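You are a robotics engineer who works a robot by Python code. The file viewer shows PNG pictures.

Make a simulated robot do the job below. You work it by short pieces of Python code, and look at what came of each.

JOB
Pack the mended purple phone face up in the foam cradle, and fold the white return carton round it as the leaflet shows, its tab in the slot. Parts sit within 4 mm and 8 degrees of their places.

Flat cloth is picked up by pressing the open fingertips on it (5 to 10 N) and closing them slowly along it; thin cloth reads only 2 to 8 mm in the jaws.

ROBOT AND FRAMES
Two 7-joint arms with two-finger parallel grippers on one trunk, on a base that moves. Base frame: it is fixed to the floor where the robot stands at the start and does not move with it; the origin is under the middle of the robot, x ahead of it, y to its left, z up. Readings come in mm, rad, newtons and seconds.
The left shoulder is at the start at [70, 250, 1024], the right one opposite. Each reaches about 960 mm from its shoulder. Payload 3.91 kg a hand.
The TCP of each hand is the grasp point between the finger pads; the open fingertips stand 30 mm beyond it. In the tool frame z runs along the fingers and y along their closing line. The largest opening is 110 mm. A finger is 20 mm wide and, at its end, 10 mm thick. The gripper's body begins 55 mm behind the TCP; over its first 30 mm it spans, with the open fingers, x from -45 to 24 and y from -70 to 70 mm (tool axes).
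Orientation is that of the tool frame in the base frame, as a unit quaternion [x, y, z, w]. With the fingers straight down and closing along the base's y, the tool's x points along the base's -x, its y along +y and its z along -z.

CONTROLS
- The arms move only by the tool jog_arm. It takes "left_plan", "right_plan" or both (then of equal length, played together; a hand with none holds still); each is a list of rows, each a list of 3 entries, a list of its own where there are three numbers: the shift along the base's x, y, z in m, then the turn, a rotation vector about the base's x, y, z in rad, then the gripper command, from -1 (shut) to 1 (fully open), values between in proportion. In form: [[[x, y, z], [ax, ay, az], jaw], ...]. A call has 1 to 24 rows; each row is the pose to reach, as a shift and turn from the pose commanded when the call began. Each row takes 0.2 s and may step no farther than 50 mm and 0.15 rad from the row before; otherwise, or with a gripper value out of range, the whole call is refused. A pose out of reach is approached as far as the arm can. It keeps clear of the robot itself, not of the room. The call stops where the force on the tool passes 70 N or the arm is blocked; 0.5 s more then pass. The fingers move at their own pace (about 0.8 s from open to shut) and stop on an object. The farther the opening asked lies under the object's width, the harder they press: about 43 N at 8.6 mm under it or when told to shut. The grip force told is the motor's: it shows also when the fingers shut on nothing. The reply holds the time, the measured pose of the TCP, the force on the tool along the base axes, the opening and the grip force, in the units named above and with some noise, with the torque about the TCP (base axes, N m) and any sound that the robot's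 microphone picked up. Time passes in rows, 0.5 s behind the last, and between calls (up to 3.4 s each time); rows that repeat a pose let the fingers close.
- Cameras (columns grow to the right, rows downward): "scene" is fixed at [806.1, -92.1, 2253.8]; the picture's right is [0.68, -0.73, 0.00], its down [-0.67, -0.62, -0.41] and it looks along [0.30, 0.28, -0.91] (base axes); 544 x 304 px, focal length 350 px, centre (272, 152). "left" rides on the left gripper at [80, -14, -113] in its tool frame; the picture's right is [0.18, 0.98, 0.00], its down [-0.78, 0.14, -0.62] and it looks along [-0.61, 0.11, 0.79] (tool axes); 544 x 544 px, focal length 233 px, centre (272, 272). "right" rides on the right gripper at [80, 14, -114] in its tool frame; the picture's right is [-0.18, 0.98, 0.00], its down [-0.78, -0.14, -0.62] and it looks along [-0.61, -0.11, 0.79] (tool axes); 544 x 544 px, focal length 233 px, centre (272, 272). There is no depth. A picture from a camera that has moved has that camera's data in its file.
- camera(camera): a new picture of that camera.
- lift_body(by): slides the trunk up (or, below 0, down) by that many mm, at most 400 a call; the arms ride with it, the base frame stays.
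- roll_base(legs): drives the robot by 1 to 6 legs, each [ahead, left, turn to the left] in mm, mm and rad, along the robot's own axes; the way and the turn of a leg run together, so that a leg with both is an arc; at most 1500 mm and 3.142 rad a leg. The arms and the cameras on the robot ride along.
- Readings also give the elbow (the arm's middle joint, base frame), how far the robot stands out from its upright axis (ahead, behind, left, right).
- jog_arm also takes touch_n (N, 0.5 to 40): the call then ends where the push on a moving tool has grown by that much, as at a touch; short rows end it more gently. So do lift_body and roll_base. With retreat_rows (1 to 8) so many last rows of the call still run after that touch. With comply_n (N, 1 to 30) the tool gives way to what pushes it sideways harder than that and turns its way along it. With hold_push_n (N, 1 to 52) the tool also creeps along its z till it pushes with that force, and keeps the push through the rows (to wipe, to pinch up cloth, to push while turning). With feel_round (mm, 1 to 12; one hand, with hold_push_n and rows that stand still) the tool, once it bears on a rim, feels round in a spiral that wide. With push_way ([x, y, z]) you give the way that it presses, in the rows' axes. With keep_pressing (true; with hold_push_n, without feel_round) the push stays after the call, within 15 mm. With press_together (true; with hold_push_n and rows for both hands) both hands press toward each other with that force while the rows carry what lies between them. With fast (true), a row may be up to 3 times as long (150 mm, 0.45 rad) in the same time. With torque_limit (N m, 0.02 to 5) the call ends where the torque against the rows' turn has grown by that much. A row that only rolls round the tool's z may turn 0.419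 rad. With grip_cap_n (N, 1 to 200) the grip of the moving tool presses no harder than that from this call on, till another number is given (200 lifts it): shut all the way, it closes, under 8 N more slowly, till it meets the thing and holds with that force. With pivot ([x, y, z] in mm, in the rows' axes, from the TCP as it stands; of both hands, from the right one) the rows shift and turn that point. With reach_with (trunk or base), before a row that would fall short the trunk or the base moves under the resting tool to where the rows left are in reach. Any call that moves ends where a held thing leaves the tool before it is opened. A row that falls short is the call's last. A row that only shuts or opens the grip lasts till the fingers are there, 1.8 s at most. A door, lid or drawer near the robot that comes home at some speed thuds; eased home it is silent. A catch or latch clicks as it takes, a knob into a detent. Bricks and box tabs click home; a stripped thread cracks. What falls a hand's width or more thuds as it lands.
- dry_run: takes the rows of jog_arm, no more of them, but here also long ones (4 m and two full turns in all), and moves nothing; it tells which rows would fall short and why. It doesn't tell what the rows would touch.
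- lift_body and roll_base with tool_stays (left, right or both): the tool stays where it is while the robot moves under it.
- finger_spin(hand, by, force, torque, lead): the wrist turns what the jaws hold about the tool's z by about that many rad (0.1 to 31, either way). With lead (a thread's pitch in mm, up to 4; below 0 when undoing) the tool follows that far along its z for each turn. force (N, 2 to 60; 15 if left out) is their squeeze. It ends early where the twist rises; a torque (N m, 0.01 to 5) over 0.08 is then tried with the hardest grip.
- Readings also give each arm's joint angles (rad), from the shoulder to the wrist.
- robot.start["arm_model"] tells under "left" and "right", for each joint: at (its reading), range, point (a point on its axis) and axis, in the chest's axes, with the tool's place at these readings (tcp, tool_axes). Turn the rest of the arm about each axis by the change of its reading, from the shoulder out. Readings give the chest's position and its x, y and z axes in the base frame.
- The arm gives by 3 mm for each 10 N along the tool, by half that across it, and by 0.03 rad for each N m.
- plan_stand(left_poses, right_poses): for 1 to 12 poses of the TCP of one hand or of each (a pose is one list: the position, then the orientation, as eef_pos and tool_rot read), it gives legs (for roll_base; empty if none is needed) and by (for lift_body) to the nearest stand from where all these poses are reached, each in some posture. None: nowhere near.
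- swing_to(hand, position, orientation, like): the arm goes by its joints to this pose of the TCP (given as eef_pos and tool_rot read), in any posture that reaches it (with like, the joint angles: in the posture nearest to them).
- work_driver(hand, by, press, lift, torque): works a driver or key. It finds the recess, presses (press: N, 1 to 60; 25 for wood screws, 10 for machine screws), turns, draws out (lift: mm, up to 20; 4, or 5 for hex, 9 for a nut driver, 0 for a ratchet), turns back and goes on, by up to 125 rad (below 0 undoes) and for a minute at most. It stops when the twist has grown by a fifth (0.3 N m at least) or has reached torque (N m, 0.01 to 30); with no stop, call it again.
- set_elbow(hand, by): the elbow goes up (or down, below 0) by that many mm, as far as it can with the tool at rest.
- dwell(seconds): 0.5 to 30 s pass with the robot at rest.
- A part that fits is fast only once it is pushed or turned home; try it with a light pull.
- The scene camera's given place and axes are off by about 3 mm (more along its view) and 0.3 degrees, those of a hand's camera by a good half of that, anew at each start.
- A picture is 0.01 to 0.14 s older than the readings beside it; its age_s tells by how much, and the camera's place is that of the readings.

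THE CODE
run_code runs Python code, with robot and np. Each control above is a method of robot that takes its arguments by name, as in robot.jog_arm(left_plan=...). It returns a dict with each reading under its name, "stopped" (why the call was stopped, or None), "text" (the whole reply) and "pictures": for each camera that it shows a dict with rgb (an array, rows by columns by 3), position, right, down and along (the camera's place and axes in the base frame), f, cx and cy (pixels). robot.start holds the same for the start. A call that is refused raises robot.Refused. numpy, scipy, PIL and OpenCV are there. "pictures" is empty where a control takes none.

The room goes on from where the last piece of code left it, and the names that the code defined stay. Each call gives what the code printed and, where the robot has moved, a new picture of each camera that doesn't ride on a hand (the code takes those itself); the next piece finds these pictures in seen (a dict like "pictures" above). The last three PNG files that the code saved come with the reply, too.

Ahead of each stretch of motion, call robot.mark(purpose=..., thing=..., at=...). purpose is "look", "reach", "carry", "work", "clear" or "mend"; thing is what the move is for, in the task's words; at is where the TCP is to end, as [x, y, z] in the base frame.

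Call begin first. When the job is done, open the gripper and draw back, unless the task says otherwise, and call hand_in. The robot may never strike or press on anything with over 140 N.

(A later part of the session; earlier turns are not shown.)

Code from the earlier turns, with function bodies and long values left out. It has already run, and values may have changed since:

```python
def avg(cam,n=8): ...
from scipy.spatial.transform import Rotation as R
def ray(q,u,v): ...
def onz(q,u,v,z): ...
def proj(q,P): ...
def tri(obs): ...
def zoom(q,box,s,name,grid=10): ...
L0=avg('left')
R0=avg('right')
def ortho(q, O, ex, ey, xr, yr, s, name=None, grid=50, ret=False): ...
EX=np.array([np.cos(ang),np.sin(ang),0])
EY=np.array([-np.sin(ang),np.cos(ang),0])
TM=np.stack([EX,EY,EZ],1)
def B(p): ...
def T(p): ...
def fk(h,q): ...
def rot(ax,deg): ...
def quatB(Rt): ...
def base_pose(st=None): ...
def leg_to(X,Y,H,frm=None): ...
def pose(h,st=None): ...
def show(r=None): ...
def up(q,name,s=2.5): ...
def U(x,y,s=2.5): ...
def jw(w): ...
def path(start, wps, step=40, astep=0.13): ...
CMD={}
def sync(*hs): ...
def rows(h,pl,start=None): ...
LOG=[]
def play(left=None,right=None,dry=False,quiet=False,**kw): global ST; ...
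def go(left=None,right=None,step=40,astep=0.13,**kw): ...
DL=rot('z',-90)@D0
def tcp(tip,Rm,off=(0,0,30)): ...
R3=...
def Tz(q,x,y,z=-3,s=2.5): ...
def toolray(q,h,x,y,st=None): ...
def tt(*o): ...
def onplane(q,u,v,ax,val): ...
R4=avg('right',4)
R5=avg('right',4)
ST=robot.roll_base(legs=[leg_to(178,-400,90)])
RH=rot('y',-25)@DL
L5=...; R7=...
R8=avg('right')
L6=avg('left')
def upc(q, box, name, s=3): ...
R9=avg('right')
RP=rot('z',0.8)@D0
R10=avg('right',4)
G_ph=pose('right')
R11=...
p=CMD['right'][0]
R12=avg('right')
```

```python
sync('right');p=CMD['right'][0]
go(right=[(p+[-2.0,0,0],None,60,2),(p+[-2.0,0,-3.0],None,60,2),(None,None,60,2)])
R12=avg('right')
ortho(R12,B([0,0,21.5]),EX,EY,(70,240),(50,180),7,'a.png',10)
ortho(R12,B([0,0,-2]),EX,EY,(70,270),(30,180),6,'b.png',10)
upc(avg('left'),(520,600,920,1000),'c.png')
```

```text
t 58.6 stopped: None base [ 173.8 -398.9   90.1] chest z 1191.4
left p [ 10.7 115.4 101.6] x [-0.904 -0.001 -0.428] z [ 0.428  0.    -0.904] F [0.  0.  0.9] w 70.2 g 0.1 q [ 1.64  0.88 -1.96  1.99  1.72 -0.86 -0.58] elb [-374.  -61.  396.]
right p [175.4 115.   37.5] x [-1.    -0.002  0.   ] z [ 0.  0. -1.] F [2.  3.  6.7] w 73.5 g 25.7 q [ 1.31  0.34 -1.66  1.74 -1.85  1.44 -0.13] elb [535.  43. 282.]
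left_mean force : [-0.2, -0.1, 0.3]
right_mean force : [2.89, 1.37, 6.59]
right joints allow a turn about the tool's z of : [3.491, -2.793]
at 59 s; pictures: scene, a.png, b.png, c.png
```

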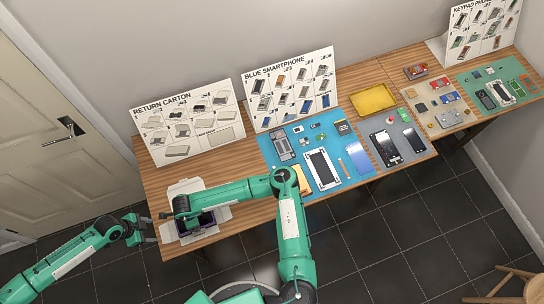

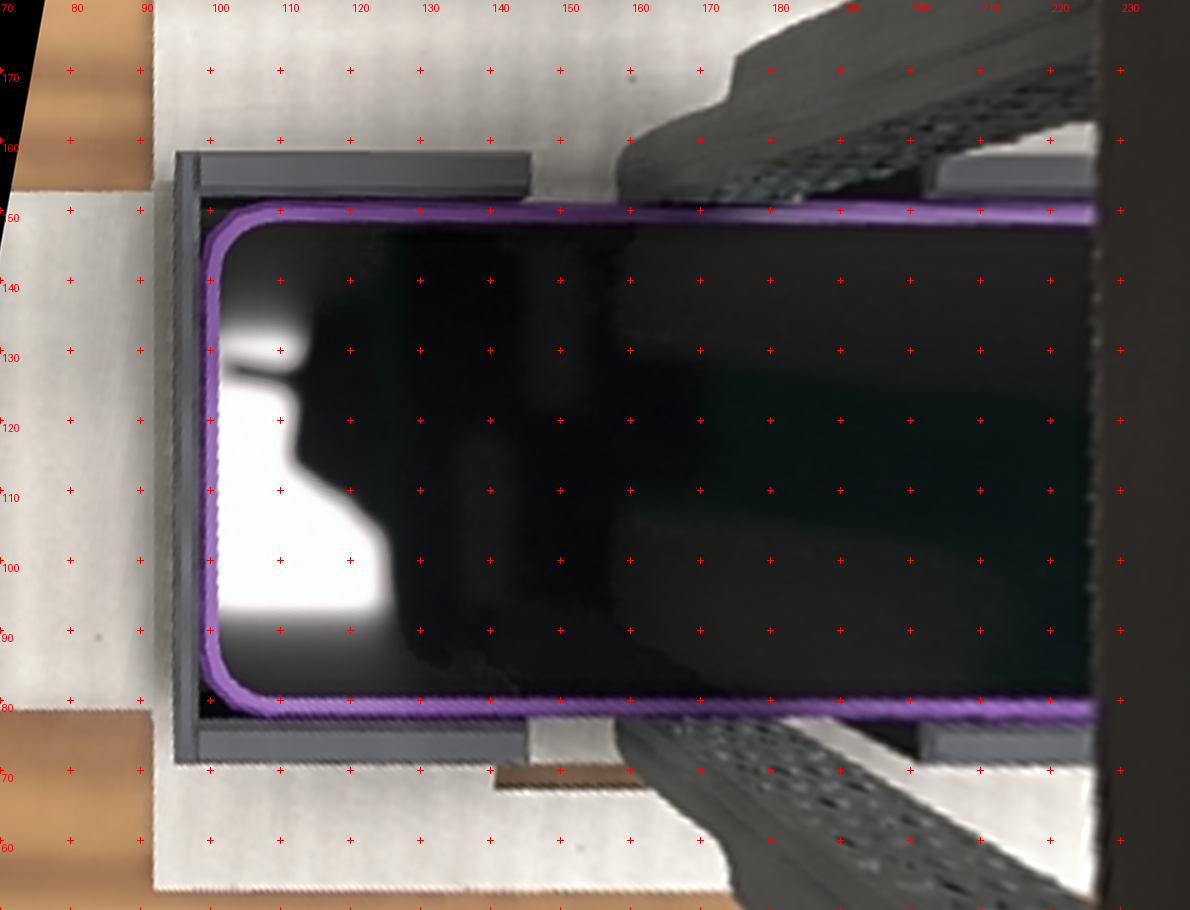

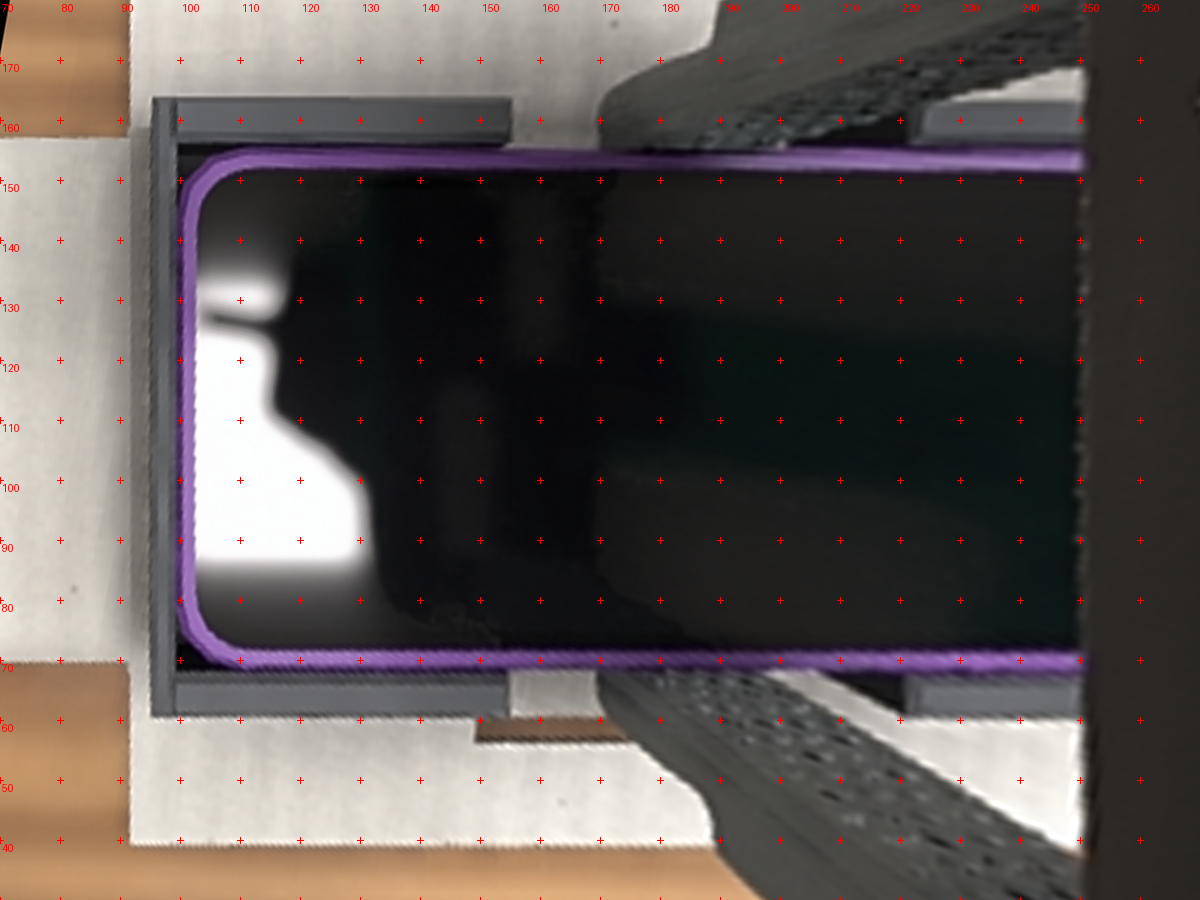

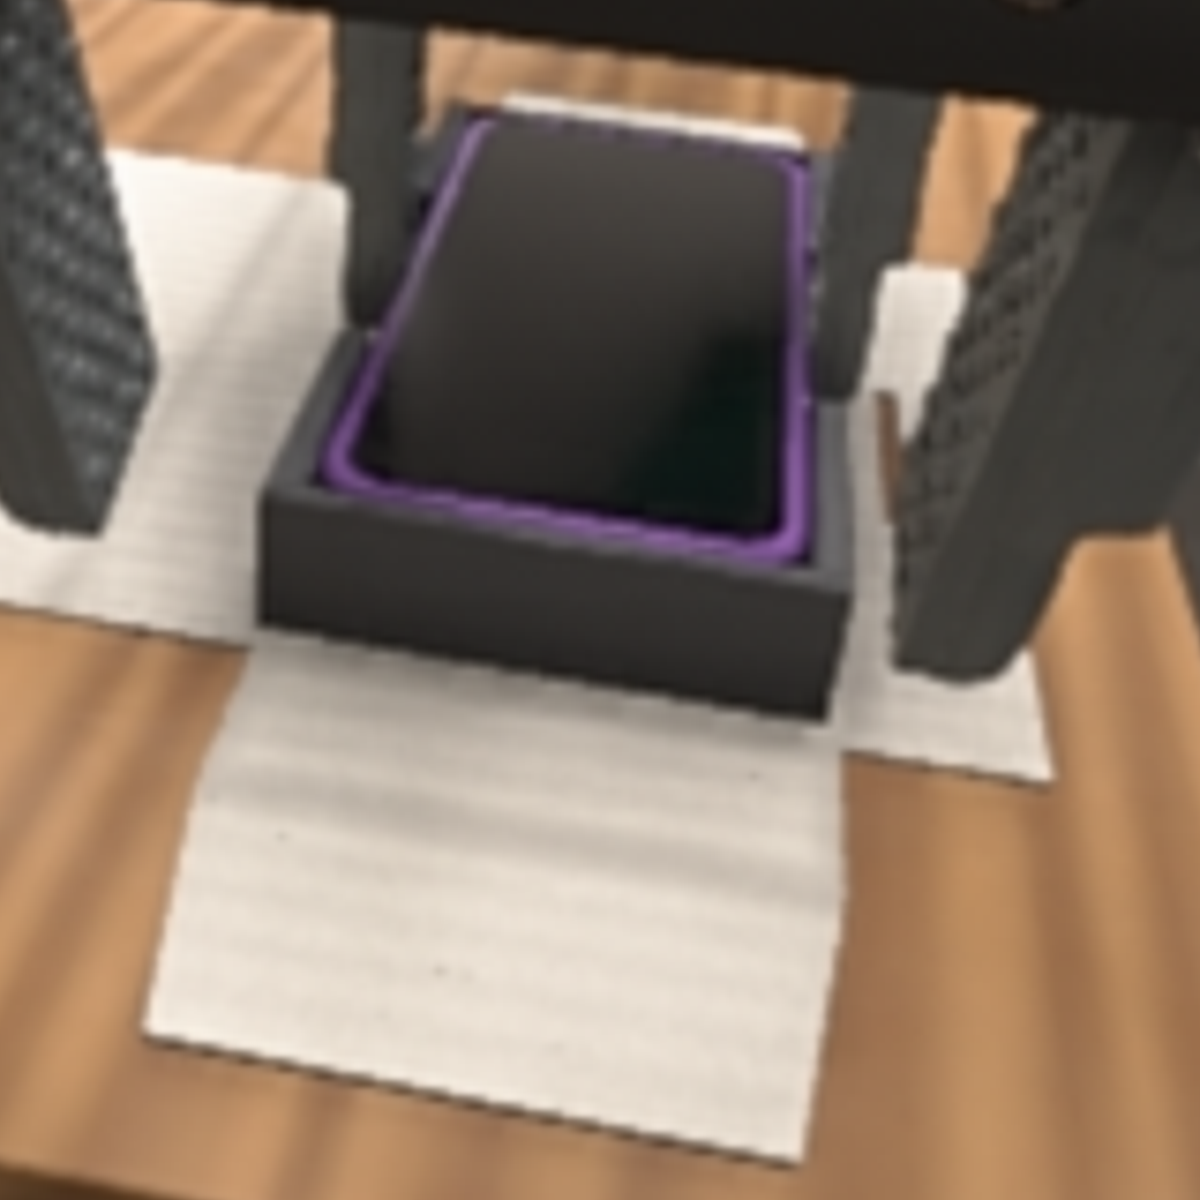

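```python
def camtool(q,st,h):
    p,Rm=pose(h,st);C=np.stack([q['right'],q['down'],q['along']],1)
    return Rm.T@(T(q['position'])-p),Rm.T@TM.T@C
print([ (i,l['time_s']) for i,l in enumerate(LOG)])
byt=lambda t:min(LOG,key=lambda l:abs(l['time_s']-t))
for q,st in [(R0,robot.start),(R3,byt(15.2)),(R4,byt(17.6)),(R5,byt(22.6)),(R7,byt(36.7)),(R8,byt(38.7)),(R9,byt(43.8)),(R10,byt(47.2)),(R11,byt(53.2)),(R12,ST)]:
    a,b=camtool(q,st,'right');print(a,b[:,2],b[:,0])
for q,st in [(L0,robot.start),(L5,byt(36.7)),(L6,byt(38.7)),(avg('left',1),ST)]:
    a,b=camtool(q,st,'left');print(a,b[:,2],b[:,0])
for i in range(3):
    r=robot.camera(camera='right');print(r.keys(),r['pictures']['right']['position'])
```

```text
[(0, 15.2), (1, 17.6), (2, 20.1), (3, 22.6), (4, 23.9), (5, 28.1), (6, 36.7), (7, 38.7), (8, 40.6), (9, 43.8), (10, 45.5), (11, 47.2), (12, 48.2), (13, 53.2), (14, 54.8), (15, 57.3), (16, 58.6)]
[  80.7     13.87  -115.028] [-0.605 -0.108  0.789] [-0.177  0.984 -0.001]
[  80.337   15.099 -114.701] [-0.604 -0.109  0.789] [-0.177  0.984 -0.   ]
[  78.577   15.619 -115.668] [-0.606 -0.111  0.788] [-0.178  0.984  0.002]
[  80.419   16.791 -114.286] [-0.604 -0.107  0.79 ] [-0.177  0.984 -0.002]
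[  82.013   15.613 -114.693] [-0.605 -0.108  0.789] [-0.178  0.984 -0.001]
[  80.392   14.669 -115.547] [-0.607 -0.108  0.787] [-0.178  0.984 -0.002]
[  78.992   15.732 -114.609] [-0.608 -0.11   0.787] [-0.179  0.984 -0.   ]
[  80.522   14.013 -114.966] [-0.605 -0.11   0.789] [-0.179  0.984 -0.001]
[  79.502   14.445 -115.9  ] [-0.603 -0.109  0.79 ] [-0.179  0.984 -0.001]
[  81.85    13.562 -114.2  ] [-0.607 -0.11   0.787] [-0.18   0.984 -0.002]
[  79.423  -15.823 -111.61 ] [-0.607  0.11   0.787] [ 0.178  0.984 -0.001]
[  78.362  -14.406 -113.331] [-0.606  0.109  0.788] [0.178 0.984 0.001]
[  78.32   -14.589 -113.337] [-0.605  0.111  0.788] [ 0.178  0.984 -0.001]
[  78.148  -14.274 -113.462] [-0.604  0.108  0.789] [0.179 0.984 0.003]
dict_keys(['stopped', 'text', 'taken', 'pictures']) [770.4 410.7 960.7]
dict_keys(['stopped', 'text', 'taken', 'pictures']) [770.4 410.7 960.7]
dict_keys(['stopped', 'text', 'taken', 'pictures']) [770.4 410.7 960.7]
at 59 s; pictures: none, as the robot has not moved
```

```python
CO={'right':np.array([80.3,14.8,-114.9]),'left':np.array([79.3,-14.5,-113.])}
CR={'right':R.from_matrix([camtool(q,s,'right')[1] for q,s in [(R0,robot.start),(R3,byt(15.2)),(R7,byt(36.7)),(R8,byt(38.7)),(R10,byt(47.2)),(R11,byt(53.2))]]).mean().as_matrix(),
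    'left':R.from_matrix([camtool(q,s,'left')[1] for q,s in [(L0,robot.start),(L5,byt(36.7)),(L6,byt(38.7))]]).mean().as_matrix()}
def cpose(h,q=None):
    q=q or robot.camera(camera=h)['pictures'][h]
    C=TM.T@np.stack([q['right'],q['down'],q['along']],1); Rm=R.from_matrix(C@CR[h].T).as_matrix()
    return T(q['position'])-Rm@CO[h],Rm
def sync(*hs):
    for h in hs or('left','right'): CMD[h]=cpose(h)
def show(r=None):
    r=r or ST
    print('t',r.get('time_s'),'stopped:',(r['stopped'] or '')[:90])
    for h in('left','right'):
        p,Rm=cpose(h); F=r.get(h+'_mean force',r[h+'_wrist_force'])
        print(' ',h,'p',p.round(1),'d',(p-CMD[h][0]).round(1),'tip',(p+Rm@[0,0,24]).round(1),'z',Rm[:,2].round(3),'F'+('m' if h+'_mean force' in r else ''),(np.array(F)@TM).round(1),'w',r[h+'_grip_width'],'q',np.round(r[h+'_joint angles'],2))
    for k in r:
        if k not in robot.start and 'mean force' not in k and 'allow a turn' not in k and 'stopped' not in k: print(' ',k,':',r[k])
def tcp(tip,Rm,off=(0,0,24)): return np.array(tip,float)-Rm@np.array(off,float)
EP=(10,0,24); EM=(-10,0,24)   # fingertip edges on the camera side and the far side
robot.mark(purpose='clear',thing='purple phone',at=list(B([180,114,75])))
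p=CMD['right'][0]
go(right=[(p+[0,0,2],None,86,2),(p+[0,0,20],None,86,2),(p+[8,0,42],None,86,1)],quiet=True)
sync()
RF=rot('y',-1)@DL
robot.mark(purpose='reach',thing='return carton, right side flap',at=list(B([336,113.5,22])))
go(right=[([300,113.5,70],RF,16,4),([336,113.5,45],RF,16,3),([336,113.5,27],RF,16,3)],
   left=[(None,None,76,1),(tcp([122,114.5,50],RH,EP),RH,76,6),(tcp([122,114.5,27],RH,EP),RH,76,3)])
R13=avg('right');up(R13,'a.png');up(avg('left'),'b.png')
ortho(R13,B([0,0,-2]),EX,EY,(220,380),(30,190),7,'c.png',10)
```

```text
t 62.7 stopped: 
  left p [121.7 114.3  51.2] d [ 0.8 -0.2 -1.8] tip [131.8 114.3  29.4] z [ 0.423 -0.001 -0.906] F [ 0.4  0.3 -0.4] w 76.2 q [ 1.56  0.59 -1.98  1.9   1.55 -0.76 -0.31]
  right p [338.9 116.2  26.9] d [ 2.9  2.7 -0.1] tip [339.3 116.2   2.9] z [ 0.02   0.001 -1.   ] F [-0.4 -0.5  0.3] w 15.3 q [ 1.3   0.72 -1.69  1.92 -1.88  1.39 -0.33]
at 63 s; pictures: scene, a.png, b.png, c.png
```

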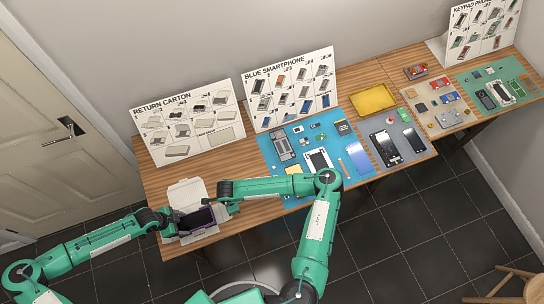

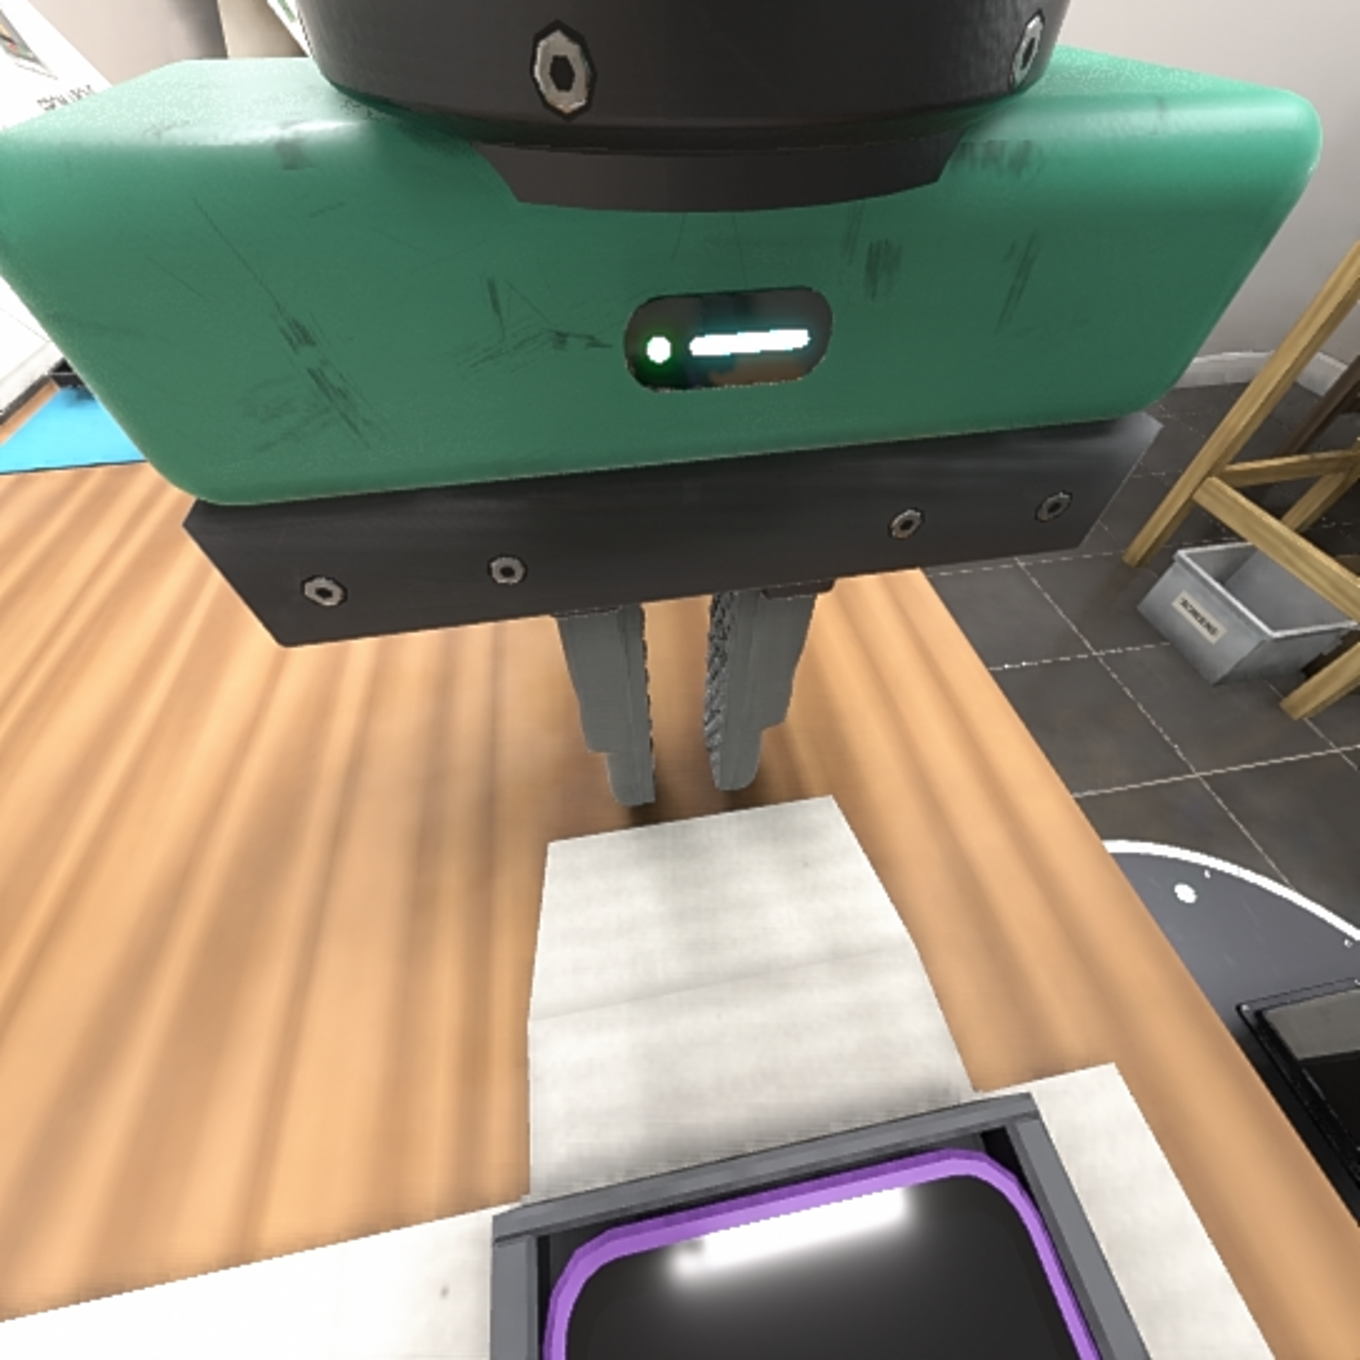

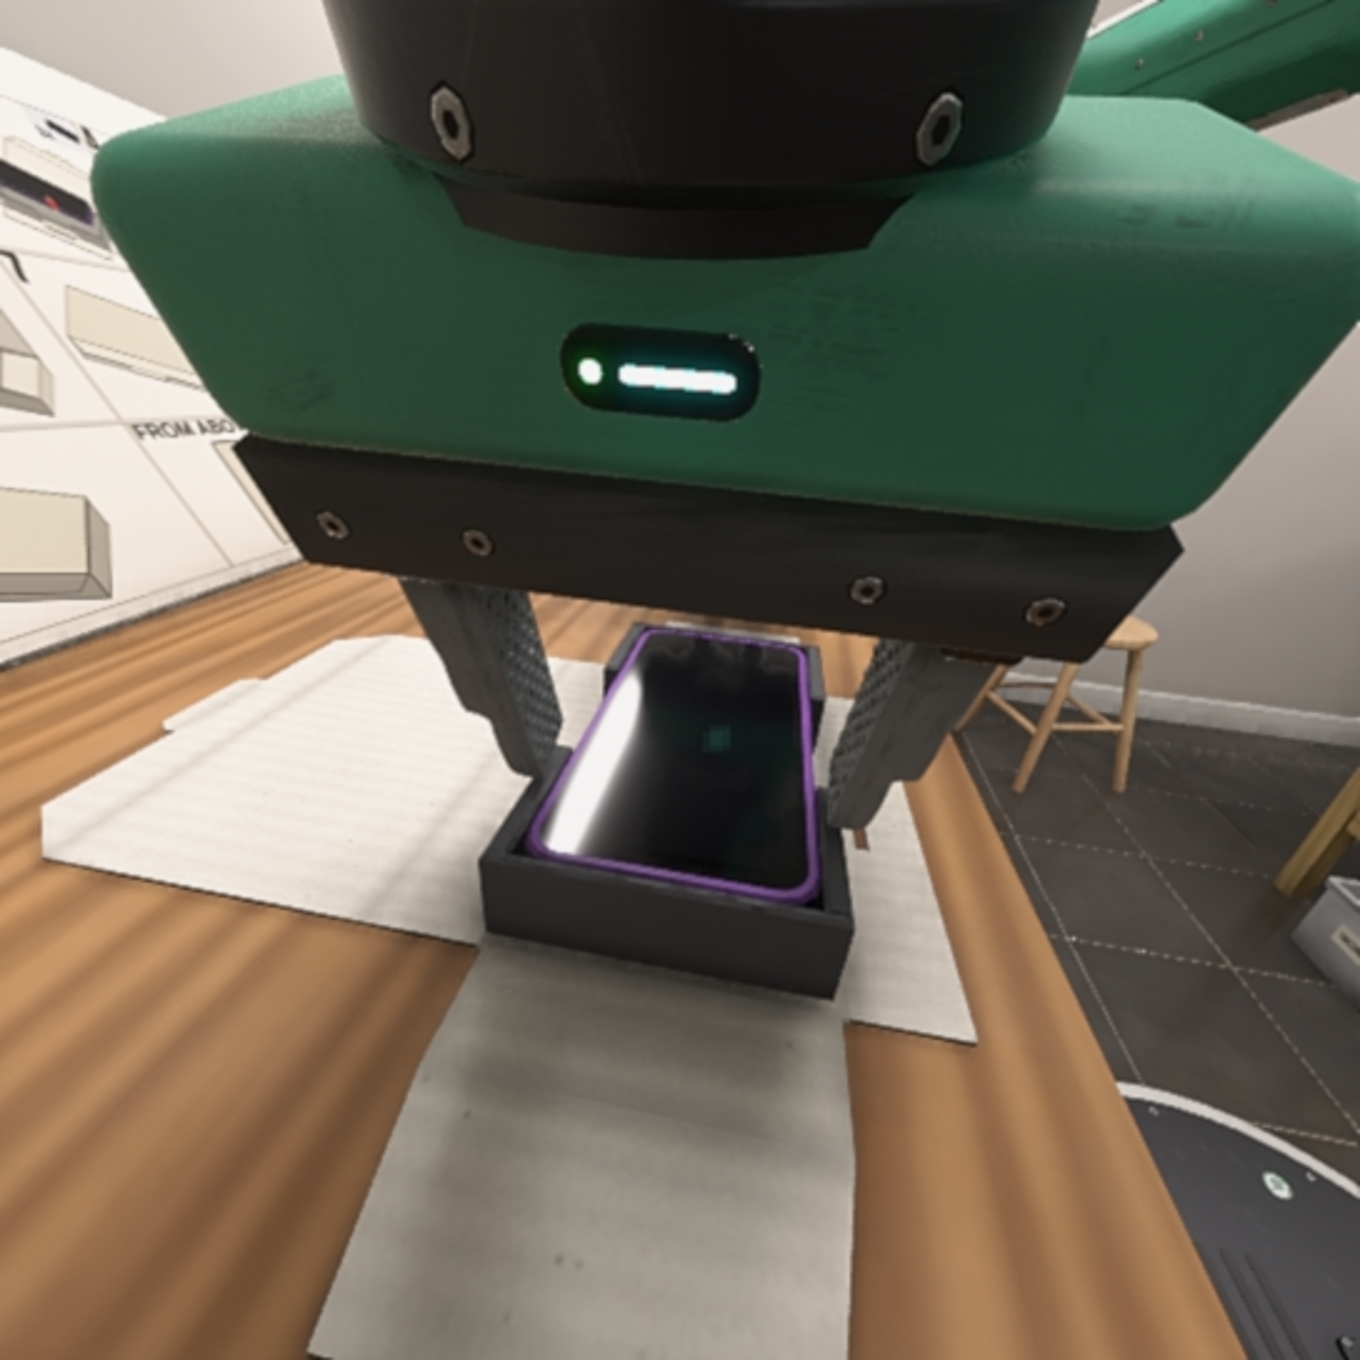

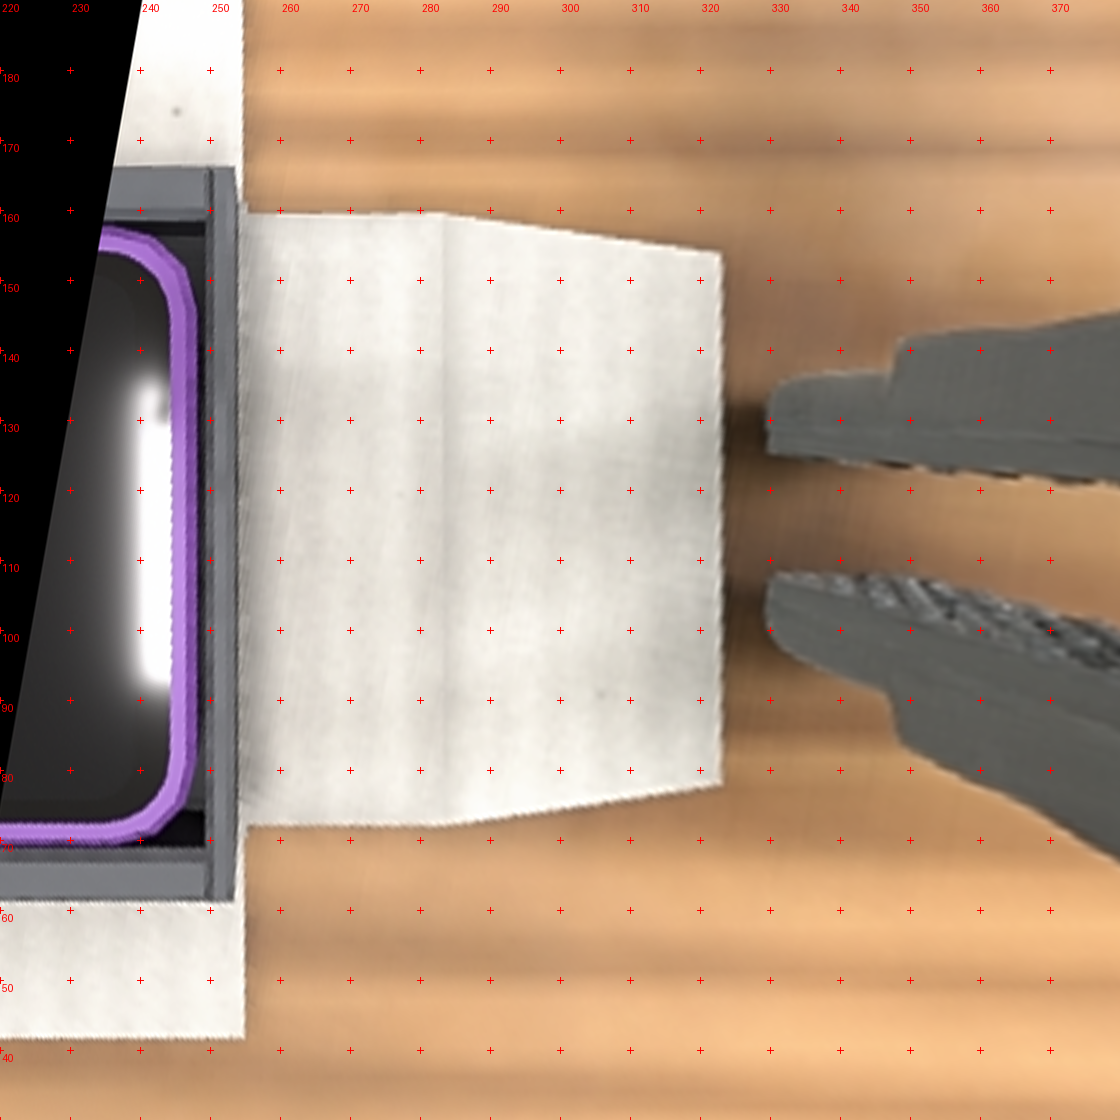

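```python
sync()
robot.mark(purpose='work',thing='return carton, right side flap',at=list(B([240,115,48])))
p=CMD['left'][0]
go(left=[(p+[0,0,-2.5],None,76,2),(None,None,76,4)],hold_push_n=12,push_way=[0,0,-1],keep_pressing=True)
p=CMD['right'][0]
go(right=[(p+[-1.5,0,-9],None,16,5)],touch_n=4)
R13=avg('right',4)
ortho(R13,B([0,0,-2]),EX,EY,(220,380),(30,190),7,'c.png',10)
up(avg('left',2),'b.png',2)
```

```text
t 64.0 stopped: 
  left p [122.  113.9  49.9] d [0. 0. 0.] tip [132.1 113.9  28.2] z [ 0.423  0.001 -0.906] Fm [-1.8 -1.8 13.5] w 76.2 q [ 1.55  0.59 -1.98  1.89  1.55 -0.75 -0.32]
  right p [338.9 116.5  27.2] d [-0.   0.3  0.3] tip [339.3 116.5   3.2] z [ 0.02   0.002 -1.   ] Fm [-0.1  0.2 -0.2] w 15.3 q [ 1.3   0.71 -1.69  1.91 -1.87  1.39 -0.33]
  left_still pressing with : 12
t 65.8 stopped: stopped in row 5 (right hand): the force on the tool changed by as much as was asked; the 
  left p [122.  113.8  49.9] d [ 0. -0.  0.] tip [132.1 113.9  28.2] z [ 0.422  0.001 -0.907] F [-2.8 -1.9 11.1] w 76.2 q [ 1.55  0.59 -1.98  1.89  1.55 -0.76 -0.32]
  right p [337.7 114.8  21.3] d [0. 0. 0.] tip [338.2 114.8  -2.6] z [ 0.022  0.001 -1.   ] F [1.8 1.4 2.2] w 15.2 q [ 1.29  0.71 -1.69  1.9  -1.88  1.38 -0.33]
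  left_still pressing with : 12
at 66 s; pictures: scene, c.png, b.png
```

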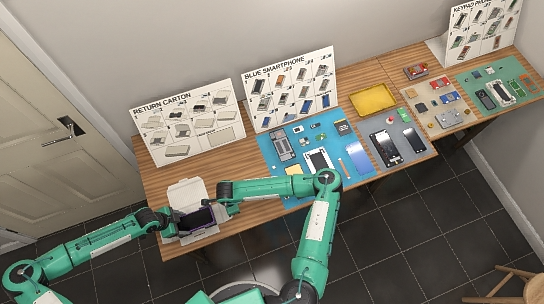

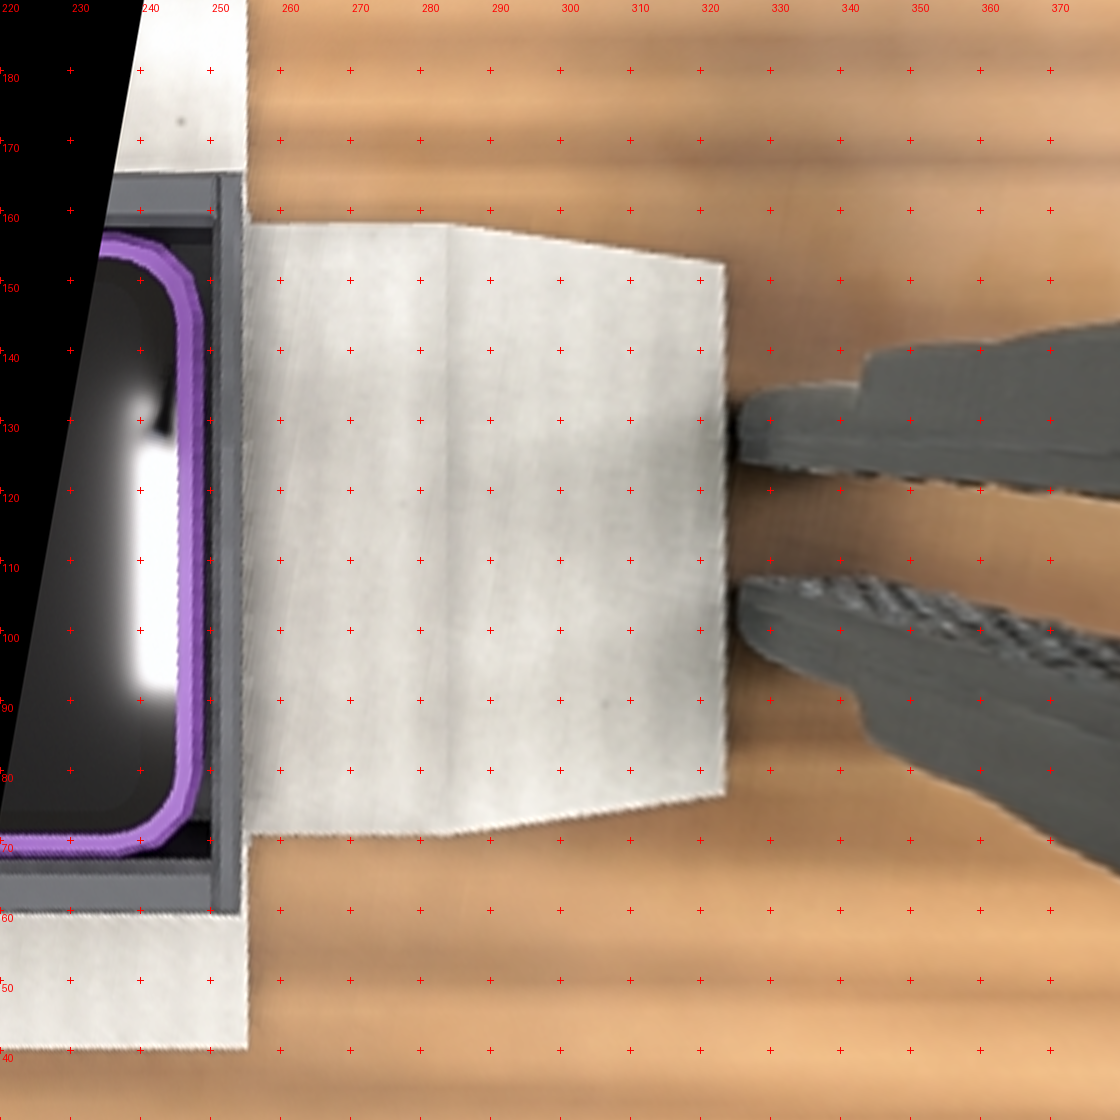

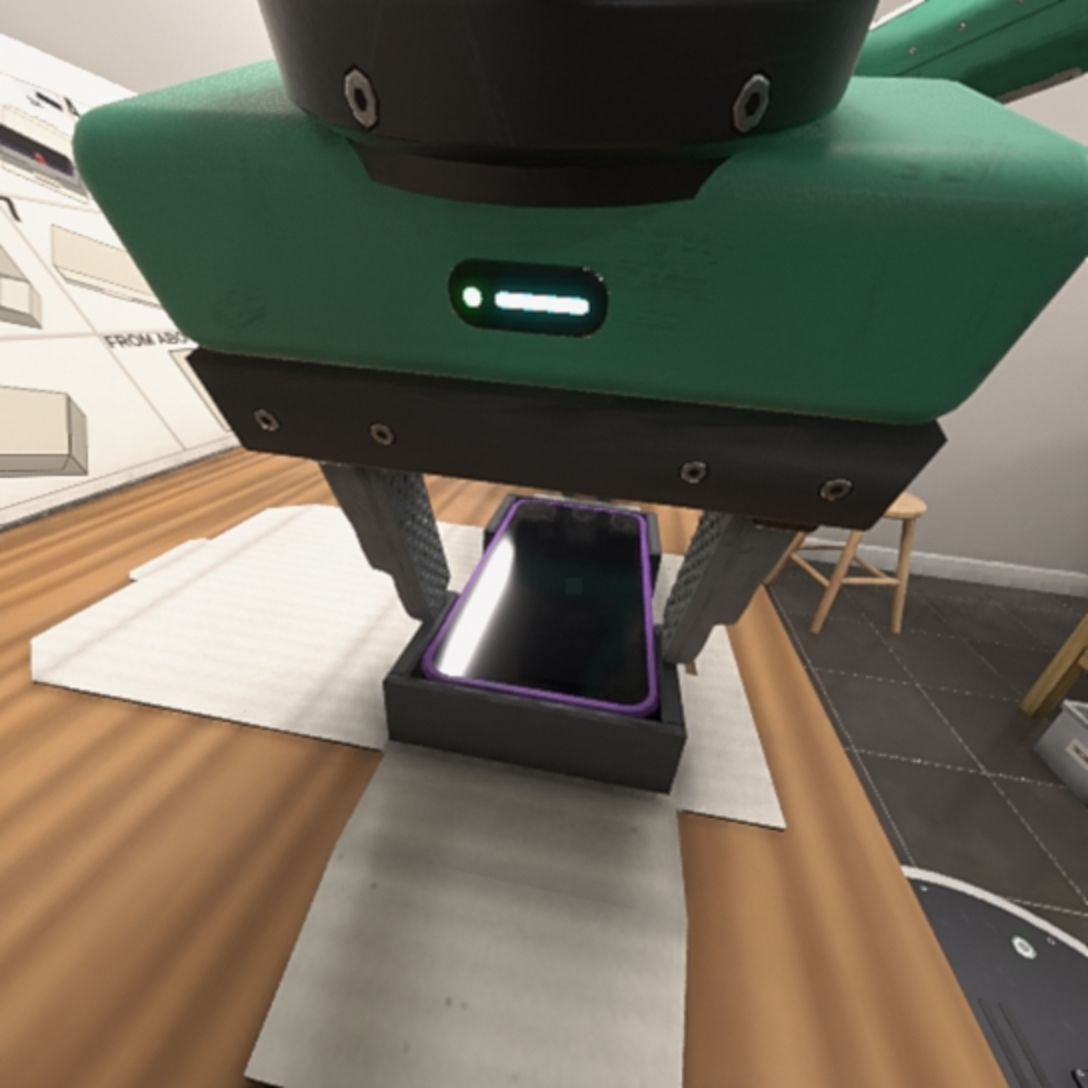

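```python
p=CMD['right'][0]
go(right=[(p+[-3.0,0,0],None,16,2),(None,None,16,2)])
R13=avg('right',4)
ortho(R13,B([0,0,-2]),EX,EY,(240,360),(60,170),8,'c.png',10)
```

```text
t 66.8 stopped: 
  left p [122.  113.8  49.9] d [ 0.1 -0.  -0. ] tip [132.2 113.9  28.1] z [ 0.422  0.001 -0.906] Fm [-3.1 -1.2 13.4] w 76.2 q [ 1.55  0.59 -1.98  1.89  1.55 -0.76 -0.32]
  right p [334.1 114.6  21.3] d [-0.6 -0.2 -0. ] tip [334.6 114.6  -2.7] z [ 0.022  0.002 -1.   ] Fm [ 1.7 -0.2  2.1] w 15.3 q [ 1.29  0.7  -1.69  1.9  -1.88  1.38 -0.32]
  left_still pressing with : 12
at 67 s; pictures: scene, c.png
```

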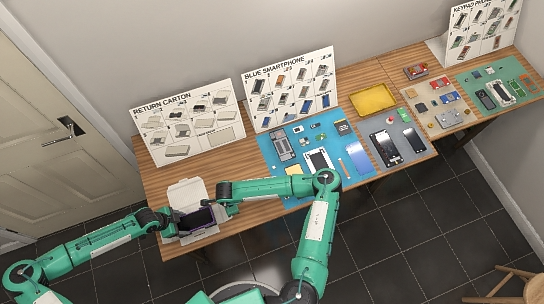

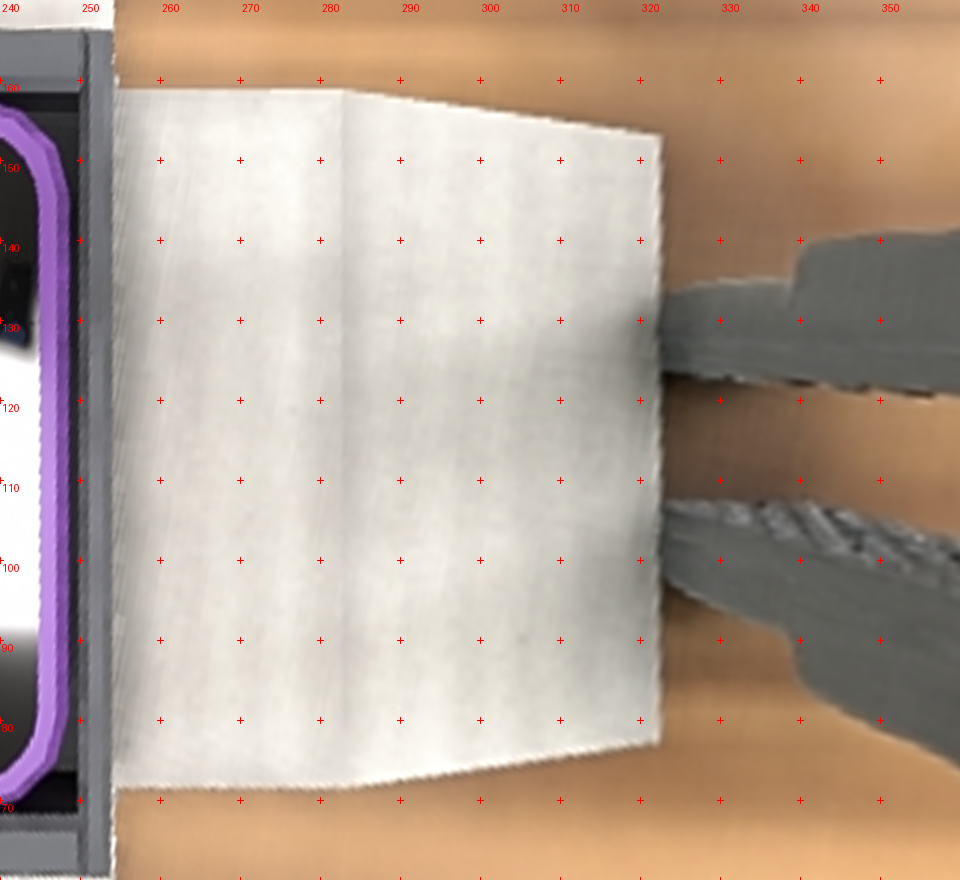

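```python
p=CMD['right'][0]
go(right=[(p+[-1.2,0,0],None,16,1),(None,None,16,2)])
R13=avg('right',4)
ortho(R13,B([0,0,-2]),EX,EY,(240,360),(60,170),8,'c.png',10)
```

```text
t 67.4 stopped: 
  left p [122.1 113.9  50. ] d [0.1 0.  0. ] tip [132.2 113.9  28.2] z [ 0.422  0.001 -0.907] Fm [-3.5 -1.7 13.3] w 76.2 q [ 1.55  0.59 -1.98  1.89  1.55 -0.76 -0.32]
  right p [333.6 114.5  21.3] d [ 0.1 -0.3 -0.1] tip [334.2 114.6  -2.7] z [ 0.023  0.002 -1.   ] Fm [2.6 0.1 2.1] w 15.3 q [ 1.29  0.7  -1.69  1.9  -1.88  1.38 -0.32]
  left_still pressing with : 12
at 67 s; pictures: scene, c.png
```

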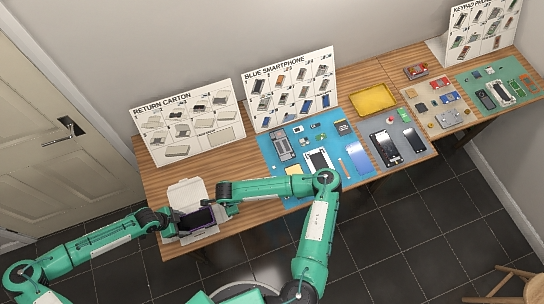

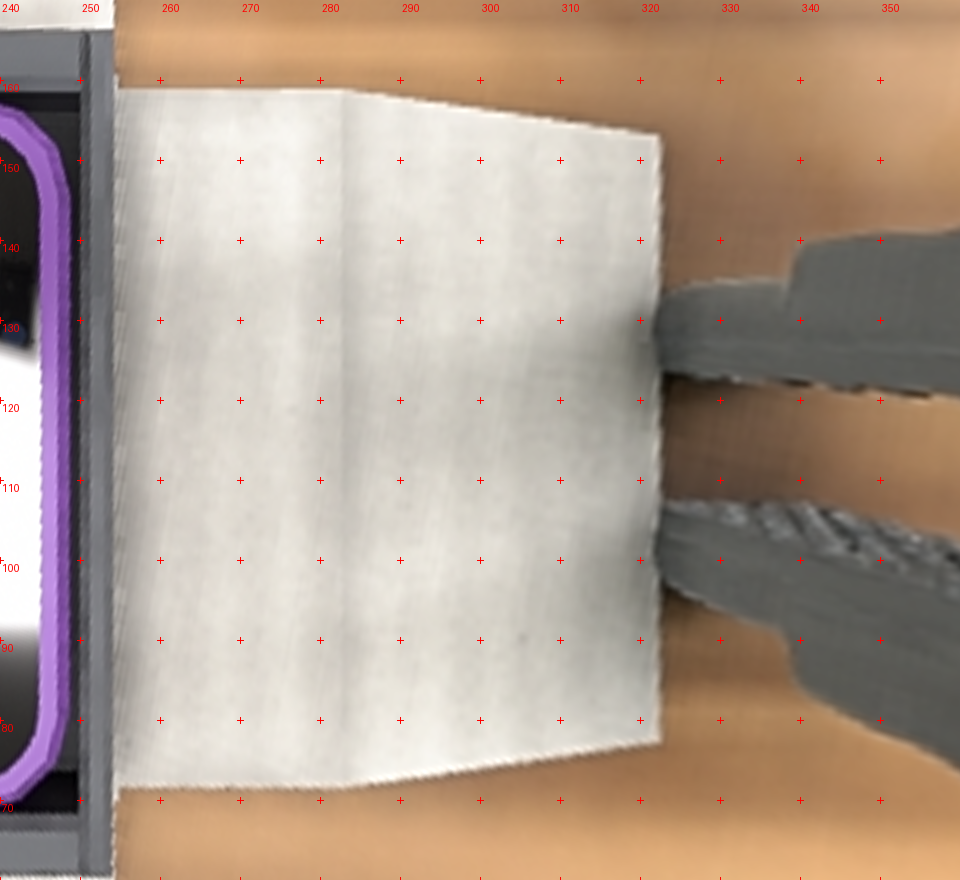

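```python
p=CMD['right'][0]
go(right=[(p+[-0.8,0,0.3],None,16),(p+[-1.1,0,2],None,16),(p+[-1.5,0,5],None,16),(p+[-2.2,0,8],None,16),(p+[-3.2,0,12],None,16),(None,None,16,2)])
R13=avg('right',4)
ortho(R13,B([0,0,-2]),EX,EY,(240,360),(60,170),8,'c.png',10)
upc(avg('left'),(560,560,900,760),'b.png',4)
```

```text
t 68.9 stopped: 
  left p [122.  113.9  49.9] d [ 0.1  0.1 -0. ] tip [132.2 114.   28.1] z [ 0.423  0.001 -0.906] Fm [-2.1 -0.7 12.2] w 76.2 q [ 1.55  0.59 -1.98  1.89  1.55 -0.75 -0.32]
  right p [329.  114.4  31.4] d [-1.3 -0.4 -2. ] tip [329.6 114.5   7.4] z [ 0.022  0.002 -1.   ] Fm [0.1 0.2 0.4] w 15.3 q [ 1.31  0.7  -1.68  1.91 -1.87  1.4  -0.31]
  left_still pressing with : 12
at 69 s; pictures: scene, c.png, b.png
```

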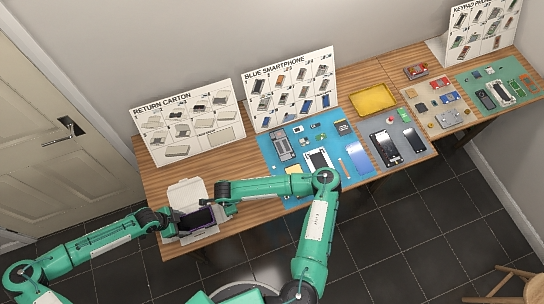

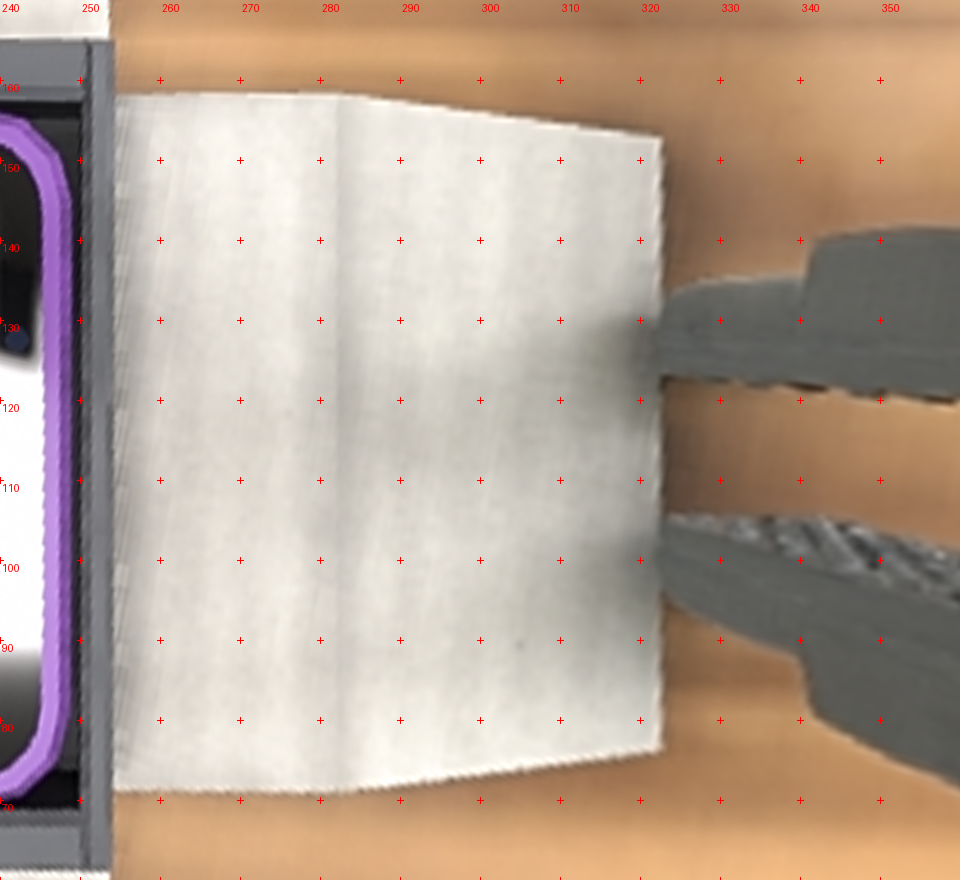

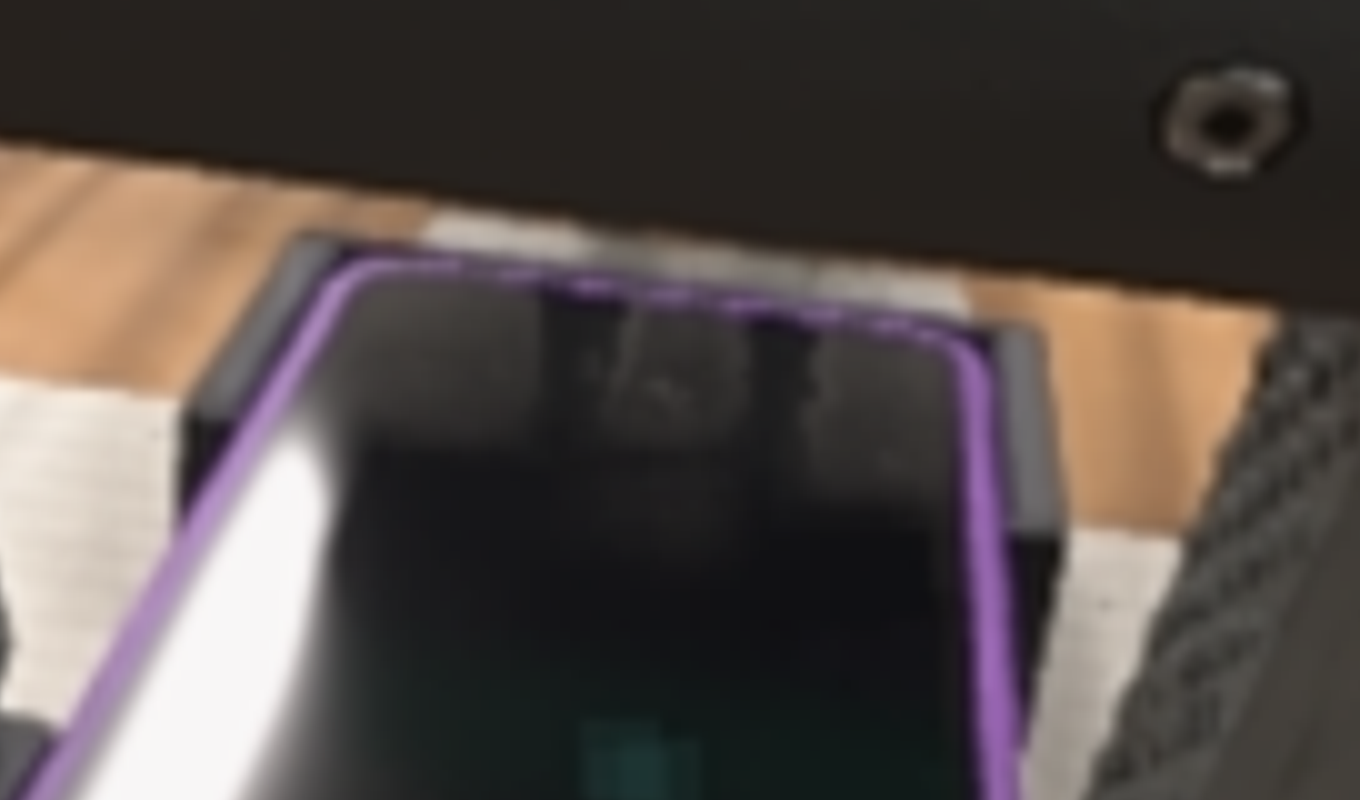

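```python
IM=[]
def snap(n=4):
    d={c:avg(c,n) for c in('left','right')};d['t']=ST['time_s'];IM.append(d);return d
s0=snap()
robot.mark(purpose='mend',thing='return carton, right side flap',at=list(B([333,115,21])))
sync('right')
go(right=[([337,114.6,28],None,16,2),([337.3,114.6,24],None,16,1)],quiet=True)
go(right=[([337.3,114.6,19],None,16,3)],touch_n=3)
p=CMD['right'][0]
go(right=[([333.3,114.6,p[2]],None,16,3),(None,None,16,2)])
s=snap()
ortho(s['right'],B([0,0,-2]),EX,EY,(240,360),(60,170),8,'c.png',10)
upc(s['left'],(560,560,900,760),'b.png',4)
```

```text
t 71.2 stopped: stopped in row 3 (right hand): the force on the tool changed by as much as was asked; the 
  left p [122.  113.9  50. ] d [0.1 0.1 0.1] tip [132.2 114.   28.2] z [ 0.423  0.001 -0.906] F [-2.6 -0.6 12.8] w 76.2 q [ 1.55  0.59 -1.98  1.89  1.55 -0.76 -0.32]
  right p [337.2 114.2  21. ] d [0. 0. 0.] tip [337.6 114.2  -3. ] z [ 0.019  0.001 -1.   ] F [ 0.7 -1.1  2.3] w 15.6 q [ 1.29  0.71 -1.68  1.9  -1.88  1.38 -0.33]
  left_still pressing with : 12
t 72.3 stopped: 
  left p [122.  113.9  49.9] d [0. 0. 0.] tip [132.2 113.9  28.2] z [ 0.423  0.001 -0.906] Fm [-2.3 -1.3 13. ] w 76.2 q [ 1.55  0.59 -1.98  1.89  1.55 -0.76 -0.32]
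  right p [334.  114.7  20.7] d [ 0.7  0.1 -0.2] tip [334.5 114.7  -3.3] z [ 0.021  0.001 -1.   ] Fm [ 1.3 -0.8  1.6] w 15.5 q [ 1.29  0.7  -1.68  1.9  -1.88  1.39 -0.33]
  left_still pressing with : 12
at 72 s; pictures: scene, c.png, b.png
```

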